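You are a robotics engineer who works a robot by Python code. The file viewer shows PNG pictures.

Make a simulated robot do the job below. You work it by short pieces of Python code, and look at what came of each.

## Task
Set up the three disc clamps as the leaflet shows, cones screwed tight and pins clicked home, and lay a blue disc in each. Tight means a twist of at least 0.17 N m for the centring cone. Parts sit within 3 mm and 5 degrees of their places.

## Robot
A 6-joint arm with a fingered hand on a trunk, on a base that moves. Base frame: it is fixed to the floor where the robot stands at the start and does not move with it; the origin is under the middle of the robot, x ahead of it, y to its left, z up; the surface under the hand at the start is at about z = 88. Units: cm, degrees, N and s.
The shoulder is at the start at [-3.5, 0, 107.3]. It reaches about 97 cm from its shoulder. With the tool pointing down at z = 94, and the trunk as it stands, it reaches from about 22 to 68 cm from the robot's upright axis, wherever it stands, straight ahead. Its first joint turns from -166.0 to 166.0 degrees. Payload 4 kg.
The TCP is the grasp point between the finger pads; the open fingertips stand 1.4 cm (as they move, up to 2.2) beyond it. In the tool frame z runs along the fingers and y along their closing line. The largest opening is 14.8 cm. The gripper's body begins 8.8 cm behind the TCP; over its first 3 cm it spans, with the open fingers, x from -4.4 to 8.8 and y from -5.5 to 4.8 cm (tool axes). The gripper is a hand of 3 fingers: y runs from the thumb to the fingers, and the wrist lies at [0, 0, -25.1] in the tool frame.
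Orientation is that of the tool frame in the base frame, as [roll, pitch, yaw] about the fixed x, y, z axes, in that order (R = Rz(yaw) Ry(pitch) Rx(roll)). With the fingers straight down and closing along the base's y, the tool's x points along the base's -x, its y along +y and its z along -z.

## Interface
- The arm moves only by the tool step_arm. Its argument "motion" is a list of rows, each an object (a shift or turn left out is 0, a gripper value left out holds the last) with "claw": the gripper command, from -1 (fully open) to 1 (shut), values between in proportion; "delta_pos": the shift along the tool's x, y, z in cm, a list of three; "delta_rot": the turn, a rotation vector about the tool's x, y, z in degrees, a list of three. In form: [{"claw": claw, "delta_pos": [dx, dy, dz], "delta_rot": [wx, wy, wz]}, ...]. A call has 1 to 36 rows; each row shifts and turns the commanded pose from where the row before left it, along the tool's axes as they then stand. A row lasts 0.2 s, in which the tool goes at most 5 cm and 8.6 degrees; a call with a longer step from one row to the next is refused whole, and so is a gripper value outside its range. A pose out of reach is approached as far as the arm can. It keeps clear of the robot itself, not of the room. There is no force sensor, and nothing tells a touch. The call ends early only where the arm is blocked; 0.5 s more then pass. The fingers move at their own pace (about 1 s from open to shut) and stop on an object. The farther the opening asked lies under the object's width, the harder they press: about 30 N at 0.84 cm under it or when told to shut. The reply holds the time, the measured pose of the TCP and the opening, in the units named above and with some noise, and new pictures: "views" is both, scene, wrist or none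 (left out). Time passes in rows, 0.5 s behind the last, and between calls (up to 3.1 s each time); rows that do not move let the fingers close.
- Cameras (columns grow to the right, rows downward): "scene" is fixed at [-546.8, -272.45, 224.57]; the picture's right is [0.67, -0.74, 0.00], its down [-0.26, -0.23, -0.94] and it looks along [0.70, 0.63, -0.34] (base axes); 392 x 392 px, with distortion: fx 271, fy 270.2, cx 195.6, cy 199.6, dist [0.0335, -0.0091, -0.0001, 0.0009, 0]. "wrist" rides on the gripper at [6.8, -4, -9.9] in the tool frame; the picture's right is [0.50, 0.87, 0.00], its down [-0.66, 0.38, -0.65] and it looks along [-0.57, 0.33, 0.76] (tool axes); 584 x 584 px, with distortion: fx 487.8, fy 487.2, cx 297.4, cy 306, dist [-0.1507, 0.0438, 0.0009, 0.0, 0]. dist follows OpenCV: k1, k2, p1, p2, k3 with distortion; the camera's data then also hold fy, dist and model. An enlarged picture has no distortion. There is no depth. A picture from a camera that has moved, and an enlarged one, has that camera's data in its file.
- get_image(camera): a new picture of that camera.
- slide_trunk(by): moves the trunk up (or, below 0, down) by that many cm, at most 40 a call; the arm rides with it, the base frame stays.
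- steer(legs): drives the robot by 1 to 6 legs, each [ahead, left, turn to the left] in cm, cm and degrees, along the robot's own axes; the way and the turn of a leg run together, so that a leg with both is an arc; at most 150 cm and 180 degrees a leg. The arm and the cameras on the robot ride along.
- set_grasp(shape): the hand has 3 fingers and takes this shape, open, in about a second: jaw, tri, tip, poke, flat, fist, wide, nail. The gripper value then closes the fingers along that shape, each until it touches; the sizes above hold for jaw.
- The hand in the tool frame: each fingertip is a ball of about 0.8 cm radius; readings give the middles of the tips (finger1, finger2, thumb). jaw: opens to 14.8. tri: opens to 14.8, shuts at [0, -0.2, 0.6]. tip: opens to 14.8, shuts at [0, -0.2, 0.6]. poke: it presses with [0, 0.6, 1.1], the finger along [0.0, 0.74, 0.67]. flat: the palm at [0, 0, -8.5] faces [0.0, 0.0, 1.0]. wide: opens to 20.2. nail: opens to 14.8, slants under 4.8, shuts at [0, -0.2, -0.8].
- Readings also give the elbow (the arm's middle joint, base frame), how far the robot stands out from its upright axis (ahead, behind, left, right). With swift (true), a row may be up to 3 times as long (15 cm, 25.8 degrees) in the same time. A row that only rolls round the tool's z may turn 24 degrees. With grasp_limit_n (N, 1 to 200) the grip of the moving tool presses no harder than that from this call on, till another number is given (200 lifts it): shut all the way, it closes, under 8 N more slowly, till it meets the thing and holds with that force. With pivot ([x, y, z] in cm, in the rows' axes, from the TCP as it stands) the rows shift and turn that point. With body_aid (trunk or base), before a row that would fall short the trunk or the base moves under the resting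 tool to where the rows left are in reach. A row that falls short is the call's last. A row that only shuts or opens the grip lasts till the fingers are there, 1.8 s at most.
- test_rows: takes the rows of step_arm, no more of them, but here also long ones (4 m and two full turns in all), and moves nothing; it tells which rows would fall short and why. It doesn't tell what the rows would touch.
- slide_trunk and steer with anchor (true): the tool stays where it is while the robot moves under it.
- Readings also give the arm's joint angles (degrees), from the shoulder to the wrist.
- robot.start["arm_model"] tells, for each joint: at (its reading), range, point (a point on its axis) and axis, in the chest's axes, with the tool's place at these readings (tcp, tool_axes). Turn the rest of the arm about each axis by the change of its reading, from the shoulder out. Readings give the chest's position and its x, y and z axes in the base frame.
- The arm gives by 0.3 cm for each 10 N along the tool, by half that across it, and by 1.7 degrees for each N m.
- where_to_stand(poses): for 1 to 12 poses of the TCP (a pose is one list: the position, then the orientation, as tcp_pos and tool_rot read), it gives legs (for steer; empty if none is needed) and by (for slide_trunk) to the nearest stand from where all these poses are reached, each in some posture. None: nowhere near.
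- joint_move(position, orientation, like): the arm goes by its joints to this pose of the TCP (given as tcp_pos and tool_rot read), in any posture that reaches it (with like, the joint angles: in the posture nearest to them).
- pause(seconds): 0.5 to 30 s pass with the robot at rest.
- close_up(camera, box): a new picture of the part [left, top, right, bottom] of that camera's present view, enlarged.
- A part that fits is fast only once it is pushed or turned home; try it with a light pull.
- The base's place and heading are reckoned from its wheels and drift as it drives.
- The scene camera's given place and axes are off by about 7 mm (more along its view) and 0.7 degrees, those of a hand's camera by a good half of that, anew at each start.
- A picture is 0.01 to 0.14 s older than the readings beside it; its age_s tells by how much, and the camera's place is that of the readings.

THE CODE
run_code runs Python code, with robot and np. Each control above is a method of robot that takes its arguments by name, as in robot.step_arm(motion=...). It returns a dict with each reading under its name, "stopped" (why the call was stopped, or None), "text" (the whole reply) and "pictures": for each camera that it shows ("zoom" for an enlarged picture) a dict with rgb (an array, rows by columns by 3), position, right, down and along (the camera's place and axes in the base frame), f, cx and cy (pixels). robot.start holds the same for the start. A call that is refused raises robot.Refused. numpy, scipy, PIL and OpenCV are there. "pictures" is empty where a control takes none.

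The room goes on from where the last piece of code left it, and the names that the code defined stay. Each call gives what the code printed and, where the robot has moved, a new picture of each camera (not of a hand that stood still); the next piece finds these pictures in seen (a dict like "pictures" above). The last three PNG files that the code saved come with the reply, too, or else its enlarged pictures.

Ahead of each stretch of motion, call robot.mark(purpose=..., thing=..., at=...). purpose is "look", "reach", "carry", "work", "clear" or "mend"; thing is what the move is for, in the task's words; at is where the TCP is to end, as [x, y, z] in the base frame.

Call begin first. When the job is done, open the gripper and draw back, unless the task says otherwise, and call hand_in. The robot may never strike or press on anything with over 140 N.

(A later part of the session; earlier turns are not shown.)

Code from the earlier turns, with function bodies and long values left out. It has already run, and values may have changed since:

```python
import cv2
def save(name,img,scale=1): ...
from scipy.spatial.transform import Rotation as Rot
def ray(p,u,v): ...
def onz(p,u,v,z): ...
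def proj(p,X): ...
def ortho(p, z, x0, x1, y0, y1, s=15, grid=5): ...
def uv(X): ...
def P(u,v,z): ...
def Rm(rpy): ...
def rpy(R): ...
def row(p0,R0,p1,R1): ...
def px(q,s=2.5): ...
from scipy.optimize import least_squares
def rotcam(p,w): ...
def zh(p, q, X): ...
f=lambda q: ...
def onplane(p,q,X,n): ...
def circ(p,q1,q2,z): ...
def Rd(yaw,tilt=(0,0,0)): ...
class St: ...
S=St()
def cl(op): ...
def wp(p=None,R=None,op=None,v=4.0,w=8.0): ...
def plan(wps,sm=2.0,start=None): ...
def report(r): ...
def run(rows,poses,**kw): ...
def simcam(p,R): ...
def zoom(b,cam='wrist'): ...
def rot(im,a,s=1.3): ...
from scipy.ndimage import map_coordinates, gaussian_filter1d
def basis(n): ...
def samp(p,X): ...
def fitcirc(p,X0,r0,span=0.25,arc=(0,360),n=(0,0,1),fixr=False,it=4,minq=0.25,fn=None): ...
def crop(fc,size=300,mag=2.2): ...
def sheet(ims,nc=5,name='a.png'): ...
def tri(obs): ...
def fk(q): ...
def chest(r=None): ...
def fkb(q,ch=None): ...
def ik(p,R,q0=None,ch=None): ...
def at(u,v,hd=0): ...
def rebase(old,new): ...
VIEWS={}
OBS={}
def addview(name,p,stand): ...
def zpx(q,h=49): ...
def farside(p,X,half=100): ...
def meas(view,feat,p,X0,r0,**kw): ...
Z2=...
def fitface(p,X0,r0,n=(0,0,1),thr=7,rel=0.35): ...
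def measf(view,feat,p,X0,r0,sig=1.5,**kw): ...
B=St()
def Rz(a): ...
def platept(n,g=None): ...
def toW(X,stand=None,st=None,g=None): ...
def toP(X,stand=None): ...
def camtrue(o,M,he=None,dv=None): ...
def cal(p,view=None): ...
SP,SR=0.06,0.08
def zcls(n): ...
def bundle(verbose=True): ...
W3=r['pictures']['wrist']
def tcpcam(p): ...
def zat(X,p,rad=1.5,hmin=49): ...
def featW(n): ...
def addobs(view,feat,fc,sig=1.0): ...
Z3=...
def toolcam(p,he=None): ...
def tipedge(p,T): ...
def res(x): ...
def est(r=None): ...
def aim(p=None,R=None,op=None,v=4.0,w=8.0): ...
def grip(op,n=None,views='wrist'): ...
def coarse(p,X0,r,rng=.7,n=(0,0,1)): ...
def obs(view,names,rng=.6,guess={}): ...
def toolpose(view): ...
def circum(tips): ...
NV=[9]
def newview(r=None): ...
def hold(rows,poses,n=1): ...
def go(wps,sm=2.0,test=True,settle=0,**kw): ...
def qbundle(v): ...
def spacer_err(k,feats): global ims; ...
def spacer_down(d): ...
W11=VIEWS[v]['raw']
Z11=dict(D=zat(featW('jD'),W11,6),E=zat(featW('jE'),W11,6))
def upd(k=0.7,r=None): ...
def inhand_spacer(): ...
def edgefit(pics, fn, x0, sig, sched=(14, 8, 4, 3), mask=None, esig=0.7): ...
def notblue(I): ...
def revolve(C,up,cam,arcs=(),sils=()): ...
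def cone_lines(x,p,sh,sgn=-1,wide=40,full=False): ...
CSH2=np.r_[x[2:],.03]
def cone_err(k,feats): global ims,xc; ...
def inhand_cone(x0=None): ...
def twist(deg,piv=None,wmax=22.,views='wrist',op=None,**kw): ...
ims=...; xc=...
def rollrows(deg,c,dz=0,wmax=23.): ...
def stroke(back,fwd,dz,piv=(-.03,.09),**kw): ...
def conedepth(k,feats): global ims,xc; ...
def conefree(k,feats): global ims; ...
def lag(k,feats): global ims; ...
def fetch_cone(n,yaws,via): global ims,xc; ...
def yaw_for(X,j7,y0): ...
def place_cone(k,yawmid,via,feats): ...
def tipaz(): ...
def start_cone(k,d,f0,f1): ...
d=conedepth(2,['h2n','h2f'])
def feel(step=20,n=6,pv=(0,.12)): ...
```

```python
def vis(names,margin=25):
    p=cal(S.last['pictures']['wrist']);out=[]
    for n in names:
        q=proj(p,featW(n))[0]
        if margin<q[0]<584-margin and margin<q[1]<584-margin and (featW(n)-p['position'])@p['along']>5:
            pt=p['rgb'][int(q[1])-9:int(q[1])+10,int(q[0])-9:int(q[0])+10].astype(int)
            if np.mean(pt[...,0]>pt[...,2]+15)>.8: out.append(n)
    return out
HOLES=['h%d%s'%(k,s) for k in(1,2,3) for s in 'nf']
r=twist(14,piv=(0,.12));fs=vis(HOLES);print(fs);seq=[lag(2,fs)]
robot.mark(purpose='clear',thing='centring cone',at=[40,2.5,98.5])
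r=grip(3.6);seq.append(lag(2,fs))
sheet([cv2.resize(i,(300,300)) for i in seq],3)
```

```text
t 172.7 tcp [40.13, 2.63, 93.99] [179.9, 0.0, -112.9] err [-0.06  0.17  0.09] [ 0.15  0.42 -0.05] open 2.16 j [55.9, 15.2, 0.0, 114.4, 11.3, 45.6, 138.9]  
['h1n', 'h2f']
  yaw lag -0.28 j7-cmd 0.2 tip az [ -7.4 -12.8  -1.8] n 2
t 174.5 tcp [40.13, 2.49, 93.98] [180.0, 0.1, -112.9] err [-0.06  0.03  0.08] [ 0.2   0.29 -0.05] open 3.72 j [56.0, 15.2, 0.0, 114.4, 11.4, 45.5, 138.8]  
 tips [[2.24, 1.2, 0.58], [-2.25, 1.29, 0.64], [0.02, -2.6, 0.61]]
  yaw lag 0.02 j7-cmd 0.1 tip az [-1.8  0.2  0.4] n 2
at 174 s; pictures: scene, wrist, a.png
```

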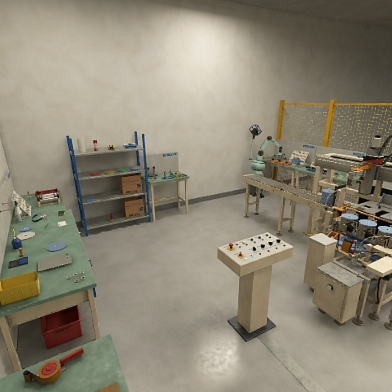

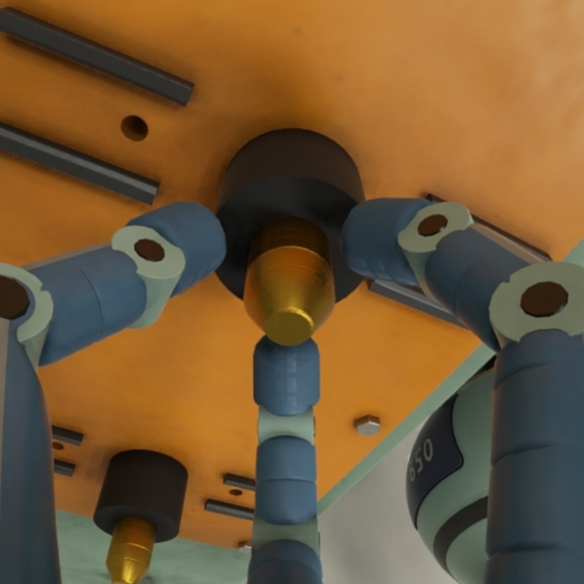

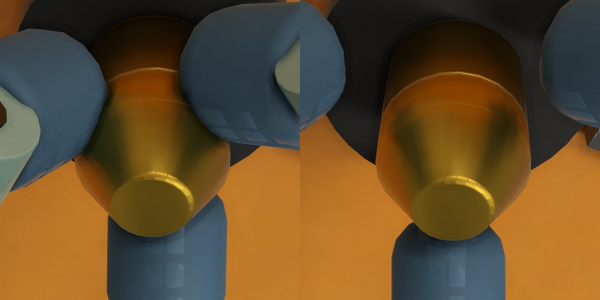

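```python
def relpose(p1,p2,show=None):
    c1=cal(p1);g1=cv2.cvtColor(p1['rgb'],cv2.COLOR_RGB2GRAY).astype(np.float32);g2=cv2.cvtColor(p2['rgb'],cv2.COLOR_RGB2GRAY).astype(np.float32)
    def nb(p):
        I=p['rgb'].astype(int);m=((I[...,0]>I[...,1]+25)&(I[...,0]>I[...,2]+45)).astype(np.uint8)
        m=cv2.morphologyEx(m,cv2.MORPH_CLOSE,np.ones((45,45),np.uint8));m[110:390,110:470]=0;return cv2.erode(m,np.ones((7,7),np.uint8))
    m=nb(p1)&nb(p2);hp=lambda g:cv2.GaussianBlur(np.log(g+8),(0,0),1.2)-cv2.GaussianBlur(np.log(g+8),(0,0),8)
    h1,h2=hp(g1),hp(g2);gm=np.hypot(*np.gradient(h1));m&=gm>0.015;m[:12]=0;m[-12:]=0;m[:,:12]=0;m[:,-12:]=0
    vv,uu=np.nonzero(m);sel=np.random.default_rng(0).permutation(len(vv))[:2500];vv,uu=vv[sel],uu[sel]
    X=np.array([onz(c1,u,v,B.g[3]+.15) for u,v in zip(uu,vv)]);M=np.c_[c1['right'],c1['down'],c1['along']];tp,_=tcpcam(p1)
    def res(x):
        R=Rot.from_rotvec(np.radians(x[3:])).as_matrix();q=dict(c1);q['position']=tp+x[:3]+R@(c1['position']-tp);q['right'],q['down'],q['along']=(R@M).T
        w=proj(q,X);return map_coordinates(h2,[w[:,1],w[:,0]],order=1,mode='nearest')-h1[vv,uu]
    s=least_squares(res,np.zeros(6),loss='soft_l1',f_scale=.02,diff_step=None,x_scale=.1,jac=lambda x:np.stack([(res(x+e*.01)-res(x-e*.01))/.02 for e in np.eye(6)],1))
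    print('shift',s.x[:3].round(3),'rot',s.x[3:].round(3),'n',len(vv),'rms',s.fun.std().round(3),h1[vv,uu].std().round(3));return s.x
print(NV)
x=relpose(VIEWS['W26']['raw'],VIEWS['W27']['raw']);x=relpose(VIEWS['W34']['raw'],VIEWS['W35']['raw'])
```

```text
[36]
shift [-0.011  0.024 -0.043] rot [ 0.115 -0.367 -0.322] n 2500 rms 0.29 0.204
shift [ 0.005 -0.063 -0.003] rot [-0.086 -0.086 -0.403] n 2500 rms 0.034 0.195
at 174 s; pictures: none, as the robot has not moved
```

```python
def relpose(p1,p2):
    c1=cal(p1);g1=cv2.cvtColor(p1['rgb'],cv2.COLOR_RGB2GRAY).astype(np.float32);g2=cv2.cvtColor(p2['rgb'],cv2.COLOR_RGB2GRAY).astype(np.float32)
    def nb(p):
        I=p['rgb'].astype(int);m=((I[...,0]>I[...,1]+25)&(I[...,0]>I[...,2]+45)).astype(np.uint8)
        m=cv2.morphologyEx(m,cv2.MORPH_CLOSE,np.ones((45,45),np.uint8));m[110:390,110:470]=0
        b=((I[...,2]>I[...,0]+8)&(I[...,2]>I[...,1]+4)).astype(np.uint8);b=cv2.morphologyEx(b,cv2.MORPH_OPEN,np.ones((25,25),np.uint8));m[cv2.dilate(b,np.ones((31,31),np.uint8))>0]=0
        return cv2.erode(m,np.ones((7,7),np.uint8))
    m0=nb(p1)&nb(p2);x=np.zeros(6);M=np.c_[c1['right'],c1['down'],c1['along']];tp,_=tcpcam(p1)
    for sg in(5,2.5,1.2):
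        hp=lambda g:cv2.GaussianBlur(np.log(g+8),(0,0),sg)-cv2.GaussianBlur(np.log(g+8),(0,0),sg*3+3)
        h1,h2=hp(g1),hp(g2);gm=np.hypot(*np.gradient(h1));m=m0&(gm>0.015/sg);m[:14]=0;m[-14:]=0;m[:,:14]=0;m[:,-14:]=0
        vv,uu=np.nonzero(m);sel=np.random.default_rng(0).permutation(len(vv))[:2500];vv,uu=vv[sel],uu[sel]
        X=np.array([onz(c1,u,v,B.g[3]+.15) for u,v in zip(uu,vv)])
        def res(x):
            R=Rot.from_rotvec(np.radians(x[3:])).as_matrix();q=dict(c1);q['position']=tp+x[:3]+R@(c1['position']-tp);q['right'],q['down'],q['along']=(R@M).T
            w=proj(q,X);return map_coordinates(h2,[w[:,1],w[:,0]],order=1,mode='nearest')-h1[vv,uu]
        s=least_squares(res,x,loss='soft_l1',f_scale=.02,x_scale=.1,jac=lambda x:np.stack([(res(x+e*.01)-res(x-e*.01))/.02 for e in np.eye(6)],1));x=s.x
    print('shift',x[:3].round(3),'rot',x[3:].round(3),'rms',s.fun.std().round(3),h1[vv,uu].std().round(3));return x
x=relpose(VIEWS['W26']['raw'],VIEWS['W27']['raw'])
robot.mark(purpose='work',thing='centring cone',at=[40,2.5,93.8])
def firm(deg,pv=(0,.12),pre=[]):
    n=int(np.ceil(deg/8));rows=pre+[dict(delta_rot=[0,0,deg/n],claw=1.0)]*n+[dict(claw=1.0)]*3
    r=robot.step_arm(motion=rows,views='wrist',pivot=[pv[0],pv[1],0.]);R1=S.R@Rz(deg);p_=np.r_[pv,0];S.p=S.p+S.R@p_-R1@p_;S.R=R1;S.claw=1.0;report(r);print(tipaz().round(1));return r['pictures']['wrist']
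S.p=S.p+S.R@[0,0,.2]
pa=firm(27,pre=[dict(delta_pos=[0,0,.2]),dict(claw=1.0)]);za_=zoom([200,205,375,380])
robot.mark(purpose='clear',thing='centring cone',at=[40,2.5,98.5])
r=grip(3.6);pb=r['pictures']['wrist'];x=relpose(pa,pb);print('torque',-x[5]/1.7)
sheet([za_['rgb'],zoom([200,205,375,380])['rgb']],2)
```

```text
shift [ 0.006 -0.136  0.099] rot [-0.579  0.352 -1.098] rms 0.025 0.18
t 177.4 tcp [40.13, 2.47, 93.64] [-180.0, 0.1, -139.6] err [-0.03  0.05 -0.06] [0.18 0.25 0.25] open 1.98 j [55.9, 15.6, 0.0, 114.5, 11.6, 44.9, 165.4]  
[-13.8 -16.    0.8]
t 178.7 tcp [40.08, 2.4, 93.75] [180.0, 0.1, -139.9] err [-0.08 -0.02  0.05] [ 0.18  0.25 -0.05] open 3.52 j [56.0, 15.5, 0.0, 114.4, 11.5, 45.2, 165.6]  
 tips [[2.32, 1.28, 0.56], [-2.25, 1.3, 0.69], [-0.05, -2.65, 0.63]]
shift [-0.135 -0.084  0.189] rot [-0.016 -0.019 -0.297] rms 0.039 0.214
torque 0.17475842712162643
at 179 s; pictures: scene, wrist, a.png
```

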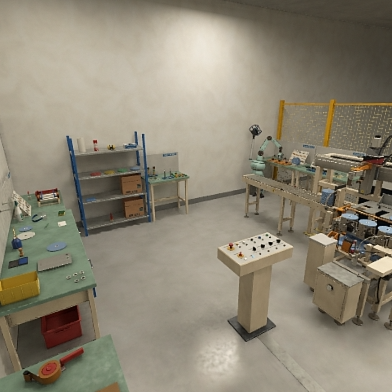

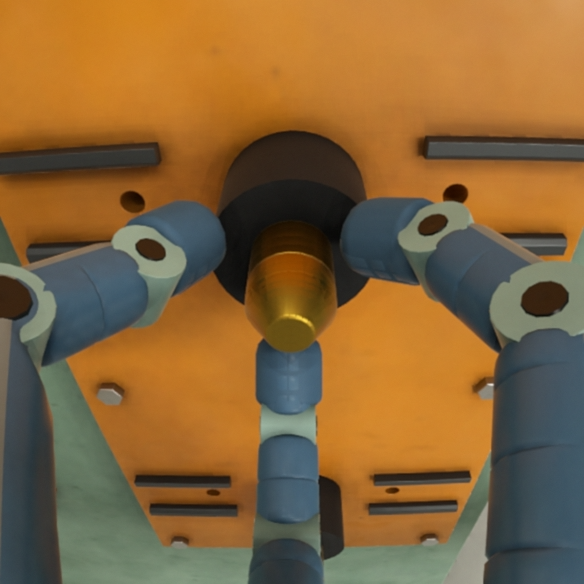

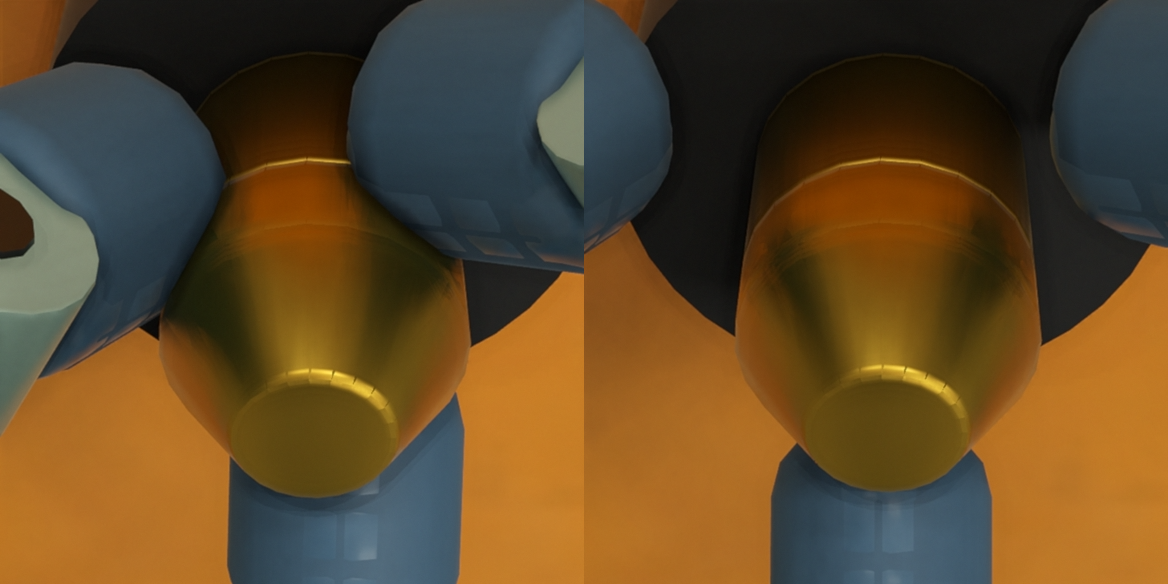

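```python
zb_=zoom([200,205,375,380])
def ring(rgb,yaw):
    z=dict(toolcam(zb_));z['rgb']=rgb
    x,q,o=edgefit(z,lambda x,p:cone_lines(x,p,CSH2,full=True,wide=60),[0,0.1,2.0,0,0],[.3,.3,.3,.03,.03],sched=(30,20,12,6,4,3))
    up=np.array([x[3],x[4],-1.]);t=np.radians(np.arange(-100,100,.25)-30)
    def band(r0,h0,r1,h1):
        s=np.linspace(0,1,50)[:,None,None];D=np.c_[np.cos(t),np.sin(t),0*t][None]
        return samp(z,x[:3]+up*(h0+s*(h1-h0))+D*(r0+s*(r1-r0)))
    im=np.vstack([band(.72,3.25,.5,3.52),band(1.19,1.5,1.19,1.85)]);im=np.clip(np.nan_to_num(im)*1.3,0,255).astype(np.uint8);im=cv2.resize(im,None,fx=2,fy=1.5)
    for a in range(-360,361,15):
        c=int(((yaw-a+30+100+180)%360-180)*8)
        cv2.line(im,(c,0),(c,10),(0,255,255),1)
    print(x.round(2),q);return im
save('a.png',np.vstack([ring(seq[0],-112.9),ring(seq[1],-112.9),ring(za_['rgb'],-139.6),ring(zb_['rgb'],-139.9)]))
```

```text
[ 0.04  0.17  2.27  0.01 -0.01] 0.8840579710144928
[-0.02  0.19  2.18  0.03 -0.02] 0.9230769230769231
[ 0.14  0.25  1.84  0.02 -0.01] 0.8846153846153846
[-0.01  0.24  1.94  0.04 -0.02] 0.9038461538461539
at 179 s; pictures: a.png
```

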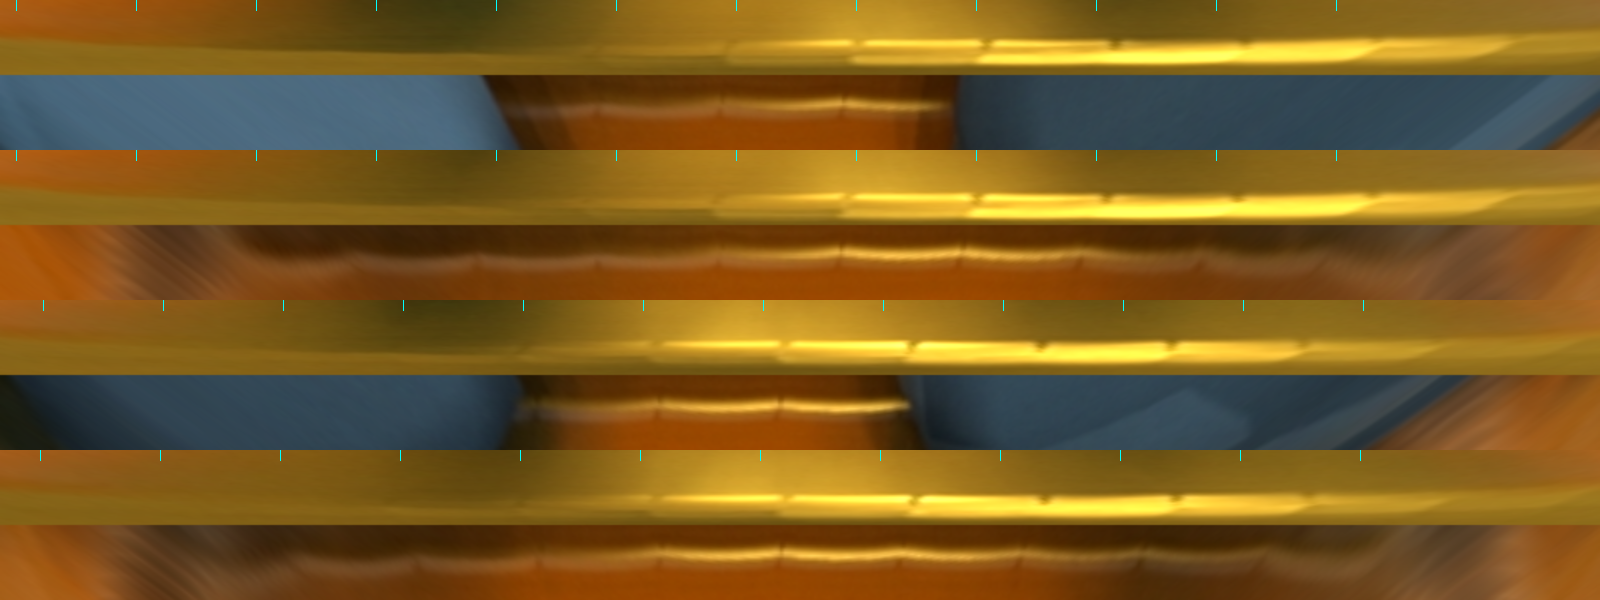

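```python
def lag2():
    global ims,SP,SR
    import io,contextlib
    v=newview();ims=[];fs=vis(HOLES)
    with contextlib.redirect_stdout(io.StringIO()): obs(v,fs,rng=.4)
    p=VIEWS[v];names=[k[1] for k in OBS if k[0]==v];X=np.array([featW(n) for n in names]);ob=np.array([OBS[(v,n)] for n in names])
    def res(dv):
        o,M=camtrue(p['o'],p['M'],dv=dv);c=(X-o)@M;sg=np.hypot(0.0002,0.008/c[:,2])*ob[:,2]
        return np.r_[((c[:,:2]/c[:,2:]-ob[:,:2])/sg[:,None]).ravel(),dv[:3]/.15,dv[3:]/[.12,.12,.5]]
    B.dv[v]=least_squares(res,np.zeros(6)).x;tp,tR=toolpose(v)
    for n in names: OBS.pop((v,n))
    l=np.degrees(Rot.from_matrix(S.R.T@tR).as_rotvec()[2]);print('  lag',l.round(2),names);return l
lag2()
robot.mark(purpose='work',thing='centring cone',at=[40,2.5,93.7])
pre=rollrows(-62,cl(3.4))+[dict(claw=1.0)];S.R=S.R@Rz(-62)
pa=firm(40,pre=pre);l=lag2();zs=[(zoom([200,205,375,380])['rgb'],S.last['tool_rot'][2])]
for a in(11,11):
    if l<-.65 or S.last['opening']<1.7: break
    pa=firm(a);l=lag2();zs.append((zoom([200,205,375,380])['rgb'],S.last['tool_rot'][2]))
save('a.png',np.vstack([ring(*z_) for z_ in zs]),.7)
```

```text
lag 0.04 ['h2n', 'h2f']
t 183.0 tcp [40.18, 2.34, 93.51] [-179.9, 0.5, -117.2] err [ 0.03  0.   -0.19] [0.51 0.01 0.65] open 1.85 j [56.1, 15.7, 0.0, 114.5, 11.9, 45.0, 142.6]  
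[-21.1 -20.4   1.3]
  lag -0.59 ['h2f']
t 184.5 tcp [40.18, 2.31, 93.51] [-179.9, 0.3, -128.2] err [ 0.04 -0.01 -0.19] [0.28 0.06 0.65] open 1.81 j [56.1, 15.7, 0.0, 114.6, 11.9, 44.8, 153.6]  
[-26.4 -20.4   1.3]
  lag -0.64 ['h2n', 'h2f']
t 186.0 tcp [39.9, 2.21, 93.46] [-179.7, 0.3, -139.4] err [-0.22 -0.09 -0.24] [ 0.08 -0.1   0.45] open 1.74 j [56.2, 15.7, 0.0, 114.6, 12.0, 44.6, 164.6]  
[-28.1 -32.5  -4.2]
  lag -0.42 ['h1n', 'h1f', 'h2n', 'h2f']
[-0.06  0.28  1.81  0.   -0.01] 0.8857142857142857
[-0.05  0.28  1.78  0.01 -0.01] 0.8571428571428571
[-0.11  0.36  1.78  0.01 -0.01] 0.8873239436619719
at 186 s; pictures: scene, wrist, a.png
```

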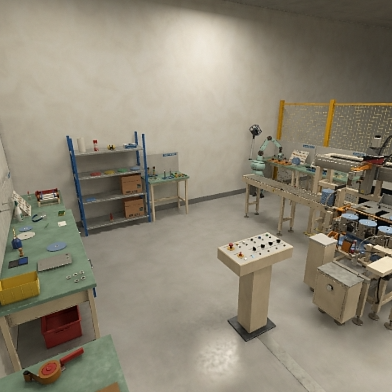

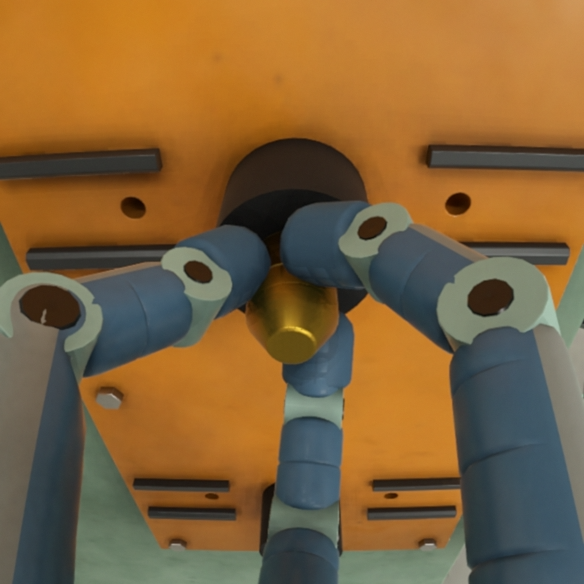

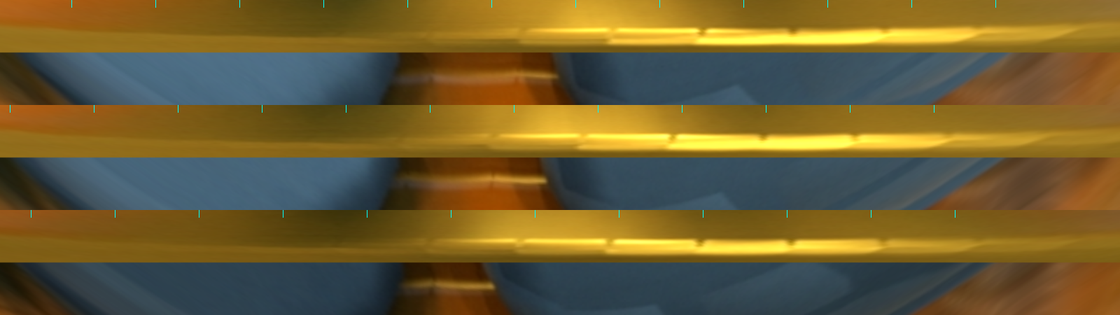

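```python
robot.mark(purpose='clear',thing='centring cone',at=[40,2.5,98.5])
r=grip(3.6,views='none');r=go([wp(S.p+[0,0,4.8],v=3)],sm=1.0,views='none')
S.Er=np.radians([.15,.3,-.05]);S.Ep=np.array([-.03,.05,.03])
fetch_cone('c1',(-70,10),[52,11,99.5])
d=place_cone(3,90,[52,2,101],['h3n']);sheet([cv2.resize(i,(300,300)) for i in ims],3)
```

```text
t 187.5 tcp [40.06, 2.41, 93.77] [-179.7, 0.2, -140.0] err [-0.06  0.11  0.07] [ 0.01 -0.02 -0.15] open 3.62 j [56.1, 15.4, 0.0, 114.6, 11.8, 44.9, 165.5]  
 tips [[2.24, 1.24, 0.62], [-2.35, 1.38, 0.6], [0.02, -2.65, 0.55]]
t 188.5 tcp [40.05, 2.46, 98.71] [-180.0, 0.0, -140.0] err [-0.07  0.16  0.21] [ 0.11  0.33 -0.15] open 3.61 j [57.0, 11.1, 0.0, 111.5, 10.4, 52.5, 166.5]  
t 193.5 tcp [66.66, 19.3, 88.34] [179.8, 0.1, 9.9] err [-0.08 -0.02  0.17] [-0.06  0.36 -0.15] open 4.11 j [19.5, 31.3, 0.0, 90.9, 3.9, 48.6, 57.9]  
 est [66.7  19.35 88.31] [179.74, 0.06, 9.88] resid [-0.01 -0.02  0.11] [-0.26  0.01 -0.12]
[-0.07  0.14  2.2   0.01 -0.  ] 0.8461538461538461
t 195.2 tcp [66.66, 19.29, 88.33] [179.8, 0.1, 9.9] err [-0.08 -0.03  0.16] [-0.06  0.36 -0.15] open 1.91 j [19.5, 31.3, 0.0, 91.0, 3.9, 48.6, 57.9]  
 tips [[1.41, 0.92, 0.54], [-1.43, 0.84, 0.65], [0.0, -1.67, 0.49]]
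cone [0.057 0.129 2.04  0.003 0.003] 0.98
yaw 176.7
t 200.8 tcp [33.34, -17.41, 95.89] [-179.9, 0.0, 176.6] err [-0.06  0.13  0.25] [-0.02  0.31 -0.18] open 1.91 j [72.8, 35.6, 0.0, 80.0, 10.5, 61.8, -164.7]  
 est [ 33.37 -17.41  95.85] [-179.89, -0.04, 176.64] resid [0.   0.09 0.1 ] [-0.1   0.05 -0.06]
W40 h3n [ 27.75 -15.44  88.2 ] 0.461 0.99
W40 dv [ 0.056 -0.056 -0.01  -0.03  -0.028 -0.011] res 0.2
cone [0.086 0.139 1.989 0.009 0.008] 0.96
d [-0.033 -0.048 -0.742] axis [-0.007  0.01   1.   ]
at 201 s; pictures: scene, wrist, a.png
```

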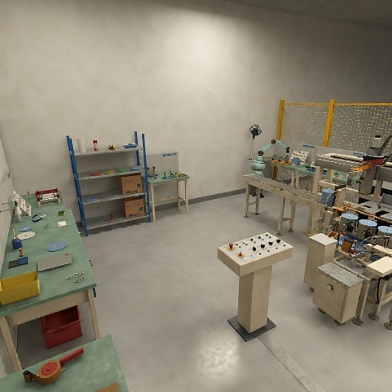

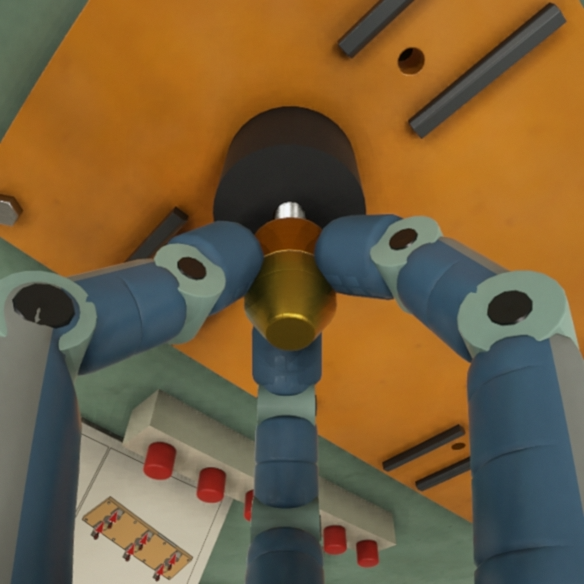

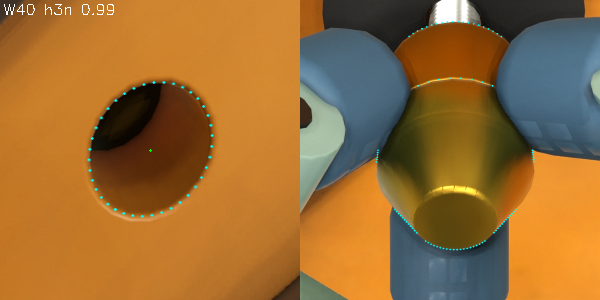

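```python
d=start_cone(3,d,['h3n'],['h3n'])
print(S.p)
for i in range(3):
    r=stroke(330,330,(S.p[2]-93.8) if i==0 else (.1 if i==2 else 0),piv=(0,.11));d=conedepth(3,['h3n']);print(tipaz().round(1))
    assert tipaz()[:2].mean()>-6
sheet([cv2.resize(i,(300,300)) for i in ims],3)
```

```text
t 201.9 tcp [33.35, -17.37, 94.28] [-179.8, 0.1, 176.5] err [-0.01  0.21  0.19] [-0.12  0.22 -0.28] open 1.92 j [72.6, 36.6, 0.0, 80.8, 10.8, 60.0, -164.8]  
 est [ 33.34 -17.45  94.39] [-179.86, 0.12, 176.54] resid [0.01 0.04 0.12] [-0.12 -0.12 -0.14]
W41 h3n [ 27.72 -15.5   88.2 ] 0.462 0.99
W41 dv [ 0.076 -0.006  0.006 -0.002 -0.035 -0.012] res 0.1
cone [ 0.1    0.136  1.973  0.021 -0.012] 0.95
d [0.01  0.026 0.524] yaw lag 0.22
t 205.5 tcp [33.37, -17.39, 94.29] [179.9, 0.2, -153.6] err [-0.05  0.13  0.2 ] [ 0.26  0.17 -0.38] open 1.92 j [72.6, 36.7, 0.0, 80.7, 10.8, 60.2, 165.4]  
W42 h3n [ 27.74 -15.44  88.2 ] 0.458 0.99
W42 dv [ 0.061 -0.041 -0.024 -0.026 -0.029 -0.014] res 0.2
cone [ 0.12   0.131  1.967  0.021 -0.012] 0.94
d [0.037 0.081 0.807] yaw lag 0.45
[-3.   1.6 -1.1]
[ 33.42158918 -17.51977714  94.09460277]
t 214.1 tcp [33.29, -17.45, 93.5] [179.7, 0.3, -153.4] err [-0.13  0.07 -0.3 ] [ 0.49  0.17 -0.18] open 2.04 j [72.6, 37.1, 0.0, 81.1, 10.9, 59.5, 165.0]  
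W43 h3n [ 27.7  -15.43  88.2 ] 0.462 1.0
W43 dv [ 0.092 -0.049 -0.031 -0.031 -0.039 -0.02 ] res 0.2
cone [-0.376  0.458  2.579  0.037 -0.049] 0.63
d [-0.203 -0.407  1.947] yaw lag 0.26
[-3.3 -4.9 -3.6]
t 222.9 tcp [33.3, -17.41, 93.53] [179.9, -0.1, -153.4] err [-0.12  0.11 -0.27] [ 0.13  0.44 -0.18] open 1.93 j [72.5, 36.9, 0.0, 81.4, 10.6, 59.3, 165.3]  
W44 h3n [ 27.81 -15.46  88.2 ] 0.459 1.0
W44 dv [-0.002 -0.032 -0.017 -0.019  0.001  0.001] res 0.1
cone [ 0.051  0.065  1.647  0.024 -0.019] 0.96
d [0.02  0.08  1.064] yaw lag 0.24
[-3.3  1.1 -3.6]
t 232.2 tcp [33.36, -17.51, 93.48] [-179.9, 0.3, -153.1] err [-0.06  0.01 -0.22] [ 0.13 -0.01  0.12] open 1.93 j [72.6, 37.1, 0.0, 81.4, 11.1, 59.1, 164.6]  
W45 h3n [ 27.78 -15.54  88.2 ] 0.459 0.99
W45 dv [ 0.028  0.021  0.01   0.013 -0.013 -0.008] res 0.1
cone [ 0.097  0.188  1.647  0.021 -0.017] 1.0
d [-0.003  0.009  1.106] yaw lag -0.13
[ 3.9 -0.5  0.7]
at 232 s; pictures: scene, wrist, a.png
```

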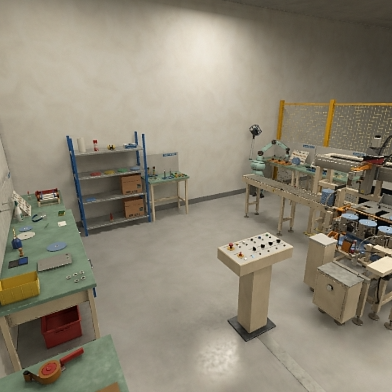

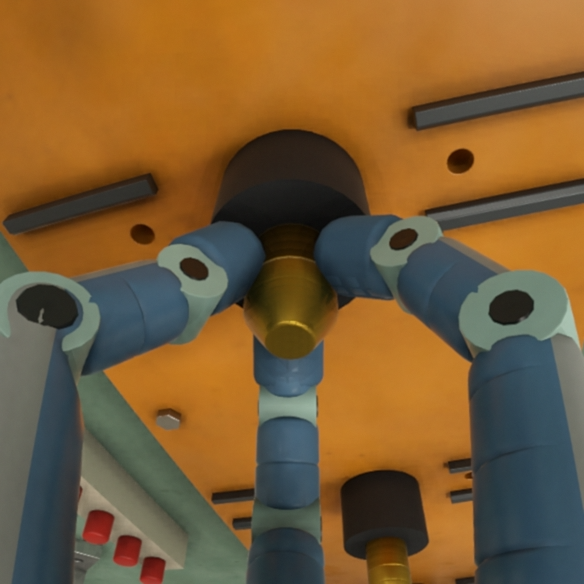

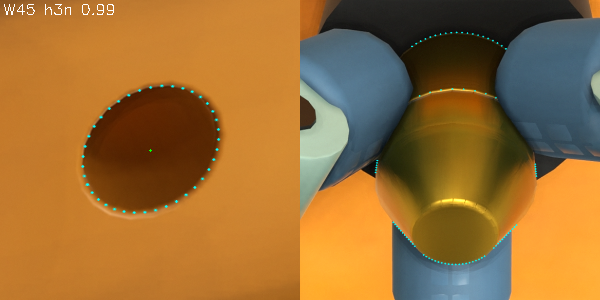

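```python
r=stroke(215,130,-.05,piv=(0,.13));print(tipaz().round(1))
feel(step=20,n=4)
for i in range(4):
    if S.last['joint angles'][6]+14>169 or S.last['opening']<1.75: break
    pa=firm(14);l=lag2()
    if l<-.5 or tipaz()[:2].mean()<-21: break
save('a.png',zoom([200,205,375,380])['rgb'],.5)
```

```text
t 238.5 tcp [33.34, -17.35, 93.82] [179.9, -0.4, -68.3] err [-0.15  0.01  0.07] [-0.32  0.25 -0.08] open 1.93 j [72.4, 36.5, 0.0, 81.6, 10.7, 59.0, 80.2]  
[ 0.5 -3.2  0.7]
t 239.2 tcp [33.32, -17.36, 93.8] [-180.0, -0.5, -88.4] err [-0.17  0.04  0.05] [-0.42  0.29 -0.18] open 1.93 j [72.4, 36.5, 0.0, 81.7, 10.7, 58.8, 100.2]  
  az [-5.5 -4.8  0.7]
t 239.9 tcp [33.33, -17.34, 93.79] [180.0, -0.4, -108.4] err [-0.16  0.1   0.04] [-0.3   0.43 -0.18] open 1.94 j [72.3, 36.6, 0.0, 81.5, 10.5, 59.0, 120.4]  
  az [ -7.6 -12.5   0.7]
t 241.4 tcp [33.31, -17.36, 93.79] [179.9, -0.2, -121.8] err [-0.17  0.1   0.04] [-0.03  0.49  0.42] open 1.94 j [72.4, 36.8, 0.0, 81.2, 10.5, 59.4, 133.9]  
[-13.1 -12.5   0.7]
  lag -0.37 ['h2f', 'h3f']
t 242.9 tcp [33.28, -17.57, 93.92] [-179.8, 0.2, -135.8] err [-0.18 -0.08  0.17] [0.08 0.02 0.42] open 1.96 j [72.6, 36.8, 0.0, 81.1, 11.0, 59.4, 147.3]  
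[-13.1 -12.5   0.7]
  lag -0.38 ['h2n', 'h2f', 'h3n', 'h3f']
t 244.4 tcp [33.28, -17.56, 93.92] [-179.6, -0.1, -149.5] err [-0.15 -0.06  0.17] [-0.31  0.19  0.72] open 1.98 j [72.6, 36.7, 0.0, 81.4, 10.8, 59.0, 161.1]  
[-19.3 -11.    0.7]
  lag -0.81 ['h2n', 'h3n', 'h3f']
at 244 s; pictures: scene, wrist, a.png
```

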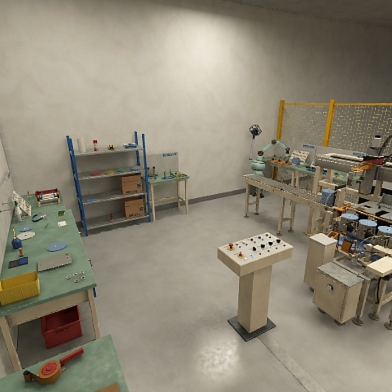

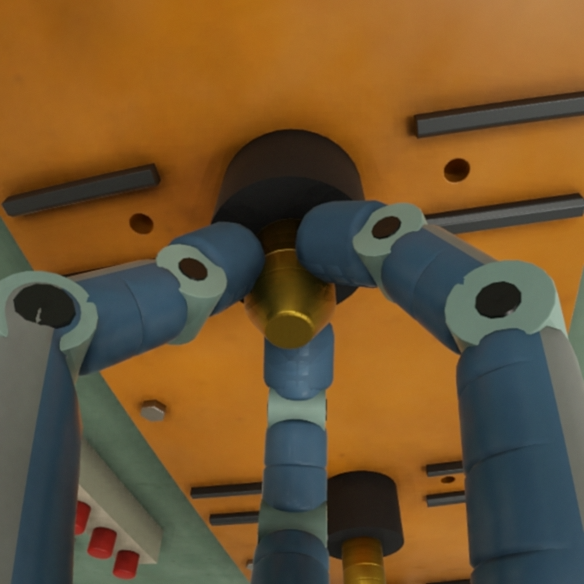

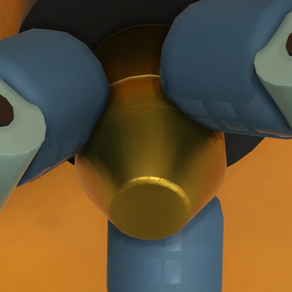

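```python
robot.mark(purpose='clear',thing='centring cone',at=[33.3,-17.4,98.6])
r=grip(3.6);x=relpose(pa,r['pictures']['wrist']);print('torque',-x[5]/1.7)
r=go([wp(S.p+[0,0,4.8],v=3)],sm=1.0,views='wrist',settle=1);upd()
for k in [k for k in OBS if int(k[0][1:])>=17]: OBS.pop(k)
v=newview();ims=[];obs(v,vis(HOLES),rng=.4);bundle(0);ZT=B.g[3]-1.9
# jaw frame: origin under the hole, x toward the upright, z up
JS=dict(xi=-1.8,xu=2.25,xo=4.5,w=1.475,hb=1.1,hu=3.45,hp=4.9,xp=3.15,xt=3.5)
def jaw_edges(J):
    xi,xu,xo,w,hb,hu,hp,xp,xt=[J[k] for k in('xi','xu','xo','w','hb','hu','hp','xp','xt')];E=[]
    for s in(1,-1):
        y=s*w;n=[0,s,0]
        E+=[([xi,y,hb],[xu,y,hb],[0,0,1],n),([xi,y,0],[xo,y,0],[0,0,-1],n),([xi,y,0],[xi,y,hb],[-1,0,0],n),([xu,y,hb],[xu,y,hu],[-1,0,0],n),([xo,y,0],[xo,y,hu],[1,0,0],n),([xu,y,hu],[xo,y,hu],n,n),([xu,y,hu],[xp,y,hu],[0,0,1],[0,0,1]),([xo,y,hu],[xo,y,hp],[1,0,0],n),([xt,y,hp],[xo,y,hp],[0,0,1],n)]
    E+=[([xi,-w,hb],[xi,w,hb],[0,0,1],[-1,0,0]),([xi,-w,0],[xi,w,0],[0,0,-1],[-1,0,0]),([xu,-w,hu],[xu,w,hu],[0,0,1],[-1,0,0]),([xo,-w,0],[xo,w,0],[0,0,-1],[1,0,0]),([xo,-w,hu],[xo,w,hu],[1,0,0],[1,0,0]),([xo,-w,hp],[xo,w,hp],[0,0,1],[1,0,0])]
    return [[np.array(a,float) for a in e] for e in E]
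def hidden(P_,c,J):
    h=np.zeros(len(P_),bool);D=c-P_
    for lo,hi in(([J['xi'],-J['w'],0],[J['xo'],J['w'],J['hb']]),([J['xu'],-J['w'],0],[J['xo'],J['w'],J['hu']]),([J['xp']+.1,-J['w'],0],[J['xo'],J['w'],J['hp']])):
        lo=np.array(lo)+.02;hi=np.array(hi)-.02;t0=(lo-P_)/D;t1=(hi-P_)/D;h|=np.maximum(np.minimum(t0,t1).max(1),0)<np.maximum(t0,t1).min(1)
    return h
def jaw_model(o,R,cam,J=None):
    J=J or JS;c=R.T@(cam-o);M=[]
    for i,(a,b,n1,n2) in enumerate(jaw_edges(J)):
        f1,f2=(c-a)@n1>0,(c-a)@n2>0
        if not(f1 or f2) or (i in(7,16) and f1 and f2): continue
        n=max(3,int(np.linalg.norm(b-a)*5));s=np.linspace(.1,.9,n);s=s[~hidden(a+s[:,None]*(b-a),c,J)]
        if len(s)>=2: M.append((i,s))
    t=np.linspace(0,2*np.pi,24);H=np.c_[.47*np.cos(t),.47*np.sin(t),0*t+J['hb']];return M,t[~hidden(H,c,J)]
def jaw_lines(o,R,mod,J=None):
    J=J or JS;E=jaw_edges(J);M,t=mod;L=[o+(E[i][0]+s[:,None]*(E[i][1]-E[i][0]))@R.T for i,s in M]
    if len(t)>18: L.append(o+np.c_[.47*np.cos(t),.47*np.sin(t),0*t+J['hb']]@R.T)
    return L
def nofinger(I): return ~(((I[...,2]>I[...,0]+14)&(I[...,2]>I[...,1]+5)).mean(1)>.15)
JP={}
def jawguess(z,qh,qu):
    h=onz(z,*qh,ZT+1.1);u=onz(z,*qu,ZT+3.45);return [h[0],h[1],np.degrees(np.arctan2(u[1]-h[1],u[0]-h[0]))]
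SRC=dict(A=(cal(Z2['A'],'W2'),(188,270),(298,354)),B=(cal(Z2['B'],'W2'),(286,213),(300,360)),C=(cal(Z3['C'],'W3'),(408,257),(241,346)),E=(cal(Z3['E'],'W3'),(173,216),(342,331)),D=(cal(Z11['D'],'W11'),(292,285),(205,416)))
pics=[];x0=[]
for i,(n,(z,qh,qu)) in enumerate(SRC.items()):
    g=jawguess(z,qh,qu);z['i']=i;z['mod']=jaw_model(np.r_[g[:2],ZT],Rz(g[2]),z['position']);pics.append(z);x0+=g
KS=list(JS)
x,q,o=edgefit(pics,lambda x,p:jaw_lines(np.r_[x[3*p['i']:3*p['i']+2],ZT],Rz(x[3*p['i']+2]),p['mod'],dict(zip(KS,x[15:]))),x0+[JS[k] for k in KS],[.2,.2,3]*5+[.1]*9,sched=(10,6,4,3),mask=nofinger)
JS=dict(zip(KS,x[15:].round(3).tolist()));print(JS,q)
for i,n in enumerate(SRC): JP[n]=x[3*i:3*i+3];print(n,JP[n].round(2),toP(np.r_[JP[n][:2],ZT]).round(1),round(JP[n][2]-B.st[1][2],1))
sheet([cv2.resize(i,(400,400)) for i in o],5)
c3_=cal(W3,'W3');print('back',[toP(onz(c3_,*q_,ZT)).round(2) for q_ in[(100,385),(400,397),(520,401)]]);c11=cal(W11,'W11');print('wall',[toP(onz(c11,*q_,ZT)).round(2) for q_ in[(395,465),(415,400),(537,2)]])
```

```text
t 246.2 tcp [33.51, -17.33, 93.81] [-179.8, -0.1, -150.2] err [0.08 0.17 0.06] [-0.14  0.29  0.02] open 3.53 j [72.5, 36.7, 0.0, 81.7, 10.9, 58.9, 161.9]  
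 tips [[2.35, 1.32, 0.6], [-2.16, 1.34, 0.51], [0.02, -2.57, 0.65]]
shift [ 0.063  0.197 -0.051] rot [ 0.11  -0.033 -0.777] rms 0.036 0.206
torque 0.45693152761991673
t 247.2 tcp [33.28, -17.25, 98.48] [-179.8, -0.1, -150.2] err [-0.15  0.25 -0.07] [-0.14  0.29  0.02] open 3.53 j [73.3, 33.6, 0.0, 78.9, 10.4, 64.7, 162.2]  
 est [ 33.27 -17.27  98.49] [-179.72, -0.04, -150.17] resid [-0.13  0.14 -0.24] [-0.21 -0.09  0.18]
W49 h2n [34.4   4.46 88.2 ] 0.454 0.93
W49 h3n [ 27.66 -15.5   88.2 ] 0.46 0.99
W49 h3f [ 38.66 -19.22  88.2 ] 0.458 0.92
he [ 0.409  0.208 -0.023  0.218 -0.166  0.179] sd [0.022 0.022 0.294 0.039 0.051 0.047]
g [21.008  5.804  4.808 88.187] sd [0.017 0.006 0.017 0.295] {'zc': np.float64(1.7), 'zj': np.float64(-0.8), 'zp': np.float64(2.8), 'zsp': np.float64(1.66)}
stand [ 40.003   2.51  -18.746] [0.023 0.021 0.052] rms 0.32 []
{'xi': -1.793, 'xu': 2.202, 'xo': 4.482, 'w': 1.488, 'hb': 1.204, 'hu': 3.599, 'hp': 5.0, 'xp': 3.15, 'xt': 3.5} 0.9081272084805654
A [69.48  1.99 21.4 ] [28.1  9.  -1.9] 40.1
B [ 79.83  12.1  -50.91] [34.6 21.9 -1.9] -32.2
C [  87.28   24.28 -116.25] [37.8 35.8 -1.9] -97.5
E [91.77 38.16 65.61] [37.6 50.4 -1.9] 84.4
D [ 80.64  43.4  -65.72] [25.3 51.8 -1.9] -47.0
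back [array([44.62, 23.78, -1.9 ]), array([44.23, 47.59, -1.9 ]), array([44.3, 57.8, -1.9])]
wall [array([43.85, 63.12, -1.9 ]), array([34.02, 62.82, -1.9 ]), array([ 5.51, 62.77, -1.9 ])]
at 247 s; pictures: scene, wrist, a.png
```

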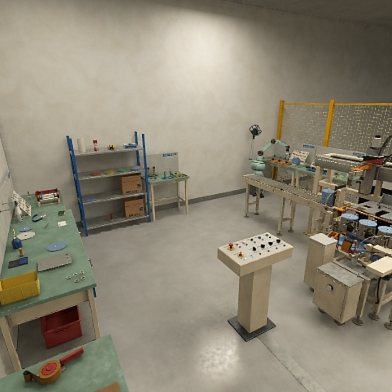

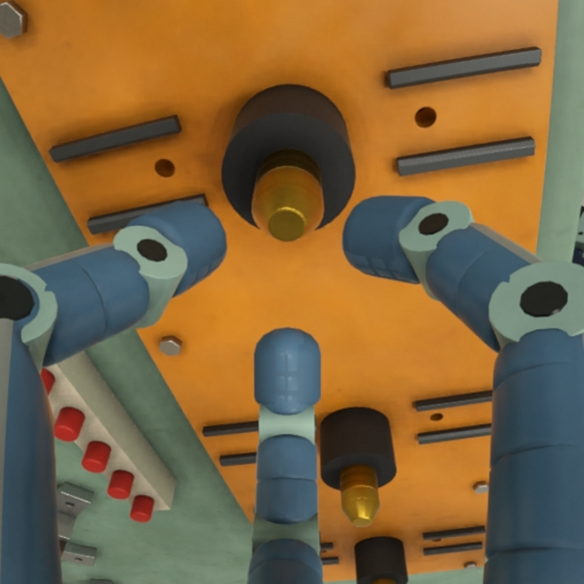

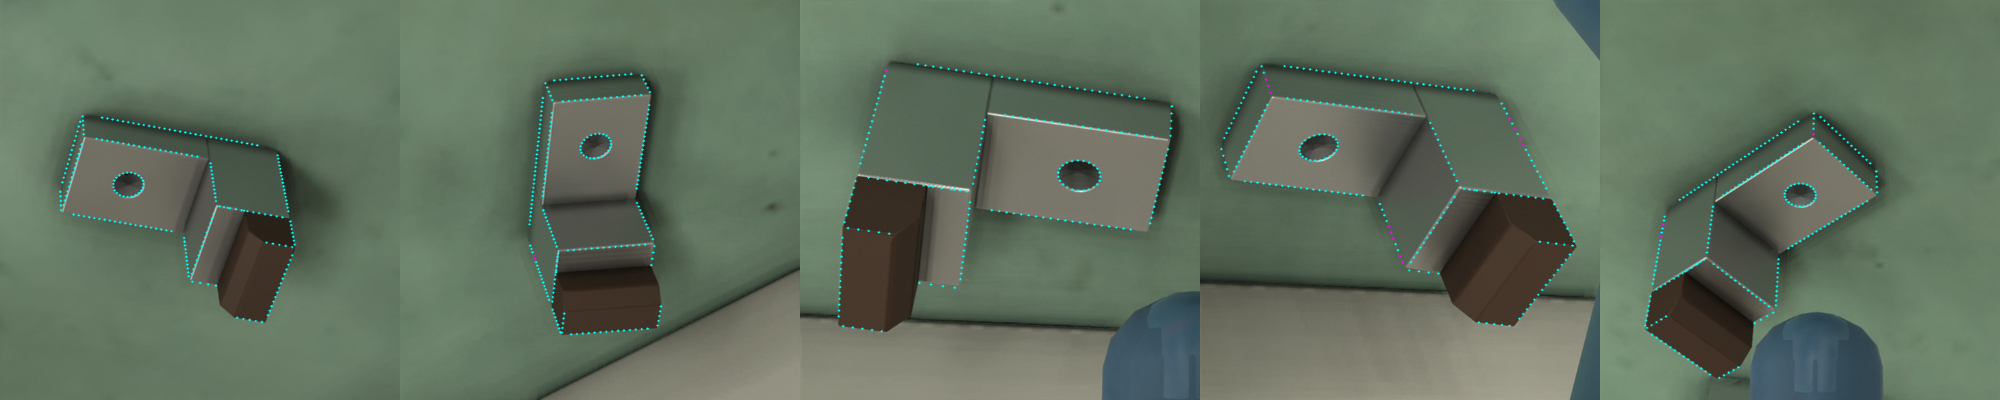

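```python
ZT=B.g[3]-1.97;JS.update(xi=-1.8,xu=2.2,xo=4.49,w=1.49,hb=1.2,hu=3.6,hp=5.0)
PSI=B.st[1][2]
def jaw_grasp(n,mode,h=2.85,tilt=0,taz=0):
    x,y,ps=JP[n];gx=2.87 if mode==1 else 3.82;yaw=ps-90 if mode==1 else ps+90
    tv=tilt*np.array([np.sin(np.radians(taz)),-np.cos(np.radians(taz)),0]);R=Rd(yaw,tv)
    c=np.array([x,y,ZT])+Rz(ps)@[gx,0,h];return c-R@[0,0,.35],R,yaw
def fitjaw(o,R,z,sig=(.3,.3,.3,2,2,4),sched=(24,14,8,4,3)):
    for sc in(sched[:2],sched[2:]):
        mod=jaw_model(o,R,z['position']);c=o+R@[3,0,2.5]
        def pose(x): Q=R@Rot.from_rotvec(np.radians(x[3:])).as_matrix();return c+x[:3]-Q@[3,0,2.5],Q
        x,q,im=edgefit(z,lambda x,p:jaw_lines(*pose(x),mod),np.zeros(6),sig,sched=sc,mask=nofinger);o,R=pose(x)
    return o,R,q,im[0]
def jawzoom(o,R):
    pt=toolcam(S.last['pictures']['wrist']);C=np.array([[x,y,z] for x,z in((-1.8,0),(-1.8,1.2),(4.5,0),(4.5,5),(3.2,5)) for y in(-1.5,1.5)])@R.T+o
    q=proj(pt,C);c=(q.min(0)+q.max(0))/2;return toolcam(zpx(c,int((q.max(0)-q.min(0)).max()/2+25)))
def inhand_jaw(o,R,**kw):
    o,R,q,im=fitjaw(o,R,jawzoom(o,R),**kw);ims.append(im);return o,R,q
pg,Rg,yw=jaw_grasp('A',1);print(pg,yw)
S.Er=np.radians([0,.3,-.08]);S.Ep=np.array([-.08,.03,.08])
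robot.mark(purpose='reach',thing='jaw',at=pg.tolist())
r=go([aim(toW([13,0,12.5]),Rd(-105),op=4.6),aim(pg+[0,0,7],Rg),aim(pg,Rg,v=2)],views='wrist');pe,Re=upd()
ims=[];o0=Re.T@(np.r_[JP['A'][:2],ZT]-pe);R0_=Re.T@Rz(JP['A'][2])
oj,Rj,q=inhand_jaw(o0,R0_);print(o0.round(2),oj.round(2),np.degrees(Rot.from_matrix(R0_.T@Rj).as_rotvec()).round(2),q);sheet(ims)
```

```text
[72.1475615   3.04046953 89.41701271] -68.60139768660977
t 251.1 tcp [72.37, 3.08, 89.25] [-180.0, 0.0, -68.8] err [ 0.14  0.07 -0.09] [ 0.    0.3  -0.28] open 4.35 j [31.4, 50.7, 0.0, 52.2, 5.5, 68.9, 125.2]  
 est [72.31  3.1  89.22] [-179.9, -0.0, -68.7] resid [ 0.16  0.06 -0.2 ] [ 0.04 -0.09 -0.09]
[-0.    3.05  2.99] [-0.02  3.06  3.21] [0.24 0.1  0.18] 0.7616822429906542
at 251 s; pictures: scene, wrist, a.png
```

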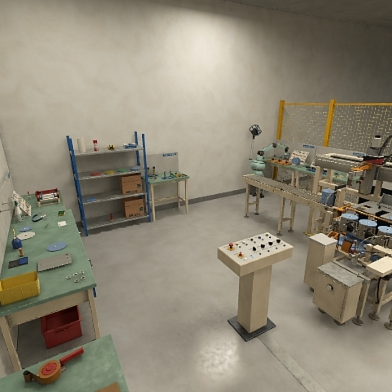

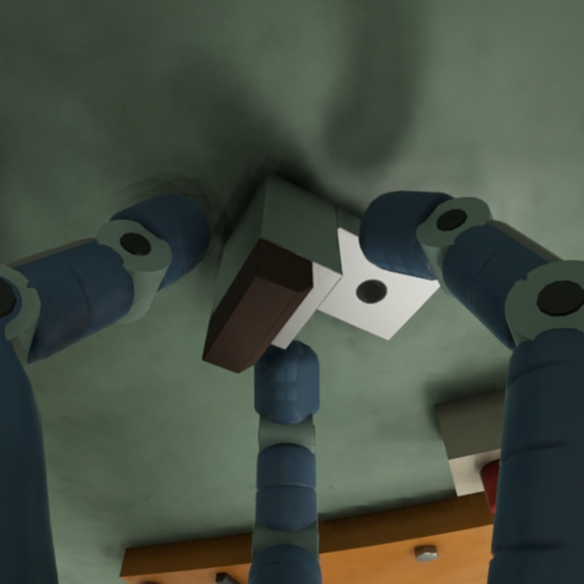

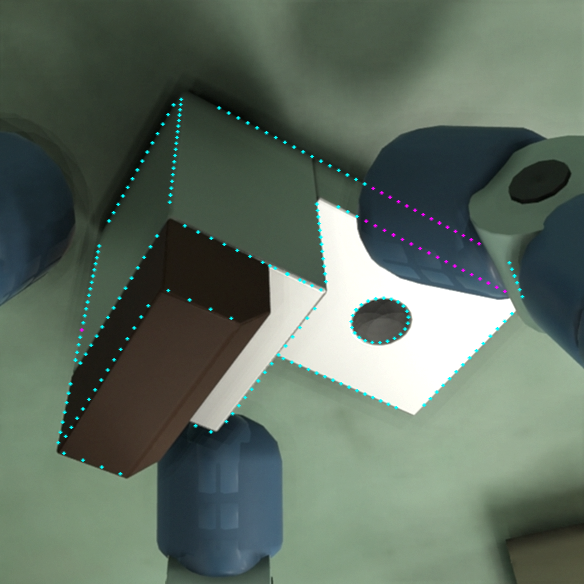

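```python
JS.update(wp=1.49,xq=4.49,xt=3.5)
def jaw_edges(J):
    xi,xu,xo,w,hb,hu,hp,xp,xt,wp_,xq=[J[k] for k in('xi','xu','xo','w','hb','hu','hp','xp','xt','wp','xq')];E=[]
    for s in(1,-1):
        y=s*w;n=[0,s,0]
        E+=[([xi,y,hb],[xu,y,hb],[0,0,1],n),([xi,y,0],[xo,y,0],[0,0,-1],n),([xi,y,0],[xi,y,hb],[-1,0,0],n),([xu,y,hb],[xu,y,hu],[-1,0,0],n),([xo,y,0],[xo,y,hu],[1,0,0],n),([xu,y,hu],[xo,y,hu],n,n),([xu,y,hu],[xp,y,hu],[0,0,1],[0,0,1]),([xo,y,hu],[xq,s*wp_,hp],[1,0,0],n),([xt,s*wp_,hp],[xq,s*wp_,hp],[0,0,1],n)]
    E+=[([xi,-w,hb],[xi,w,hb],[0,0,1],[-1,0,0]),([xi,-w,0],[xi,w,0],[0,0,-1],[-1,0,0]),([xu,-w,hu],[xu,w,hu],[0,0,1],[-1,0,0]),([xo,-w,0],[xo,w,0],[0,0,-1],[1,0,0]),([xo,-w,hu],[xo,w,hu],[1,0,0],[1,0,0]),([xq,-wp_,hp],[xq,wp_,hp],[0,0,1],[1,0,0])]
    return [[np.array(a,float) for a in e] for e in E]
zA_=jawzoom(oj,Rj);zA_['i']=5;zA_['mod']=jaw_model(oj,Rj,zA_['position']);KS=list(JS)
def fn(x,p):
    J=dict(zip(KS,x[22:]))
    if p['i']<5: return jaw_lines(np.r_[x[3*p['i']:3*p['i']+2],ZT+x[21]],Rz(x[3*p['i']+2]),p['mod'],J)
    return jaw_lines(x[15:18],R0_@Rot.from_rotvec(np.radians(x[18:21])).as_matrix(),p['mod'],J)
x0=np.r_[np.concatenate([JP[n] for n in SRC]),oj,0,0,0,0,[JS[k] for k in KS]]
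x,q,o=edgefit(pics+[zA_],fn,x0,[.2,.2,3]*5+[.2,.2,.2,.15,.15,2,.1]+[.1]*11,sched=(8,5,3,3),mask=nofinger)
print(x[15:22].round(3),dict(zip(KS,x[22:].round(3).tolist())),q);save('a.png',o[5],1.3);xfit=x
```

```text
[-0.006  3.054  3.21   0.029 -0.008  0.112  0.014] {'xi': -1.793, 'xu': 2.202, 'xo': 4.492, 'w': 1.485, 'hb': 1.22, 'hu': 3.581, 'hp': 5.016, 'xp': 3.15, 'xt': 3.5, 'wp': 1.497, 'xq': 4.492} 0.8871566443949518
at 251 s; pictures: a.png
```

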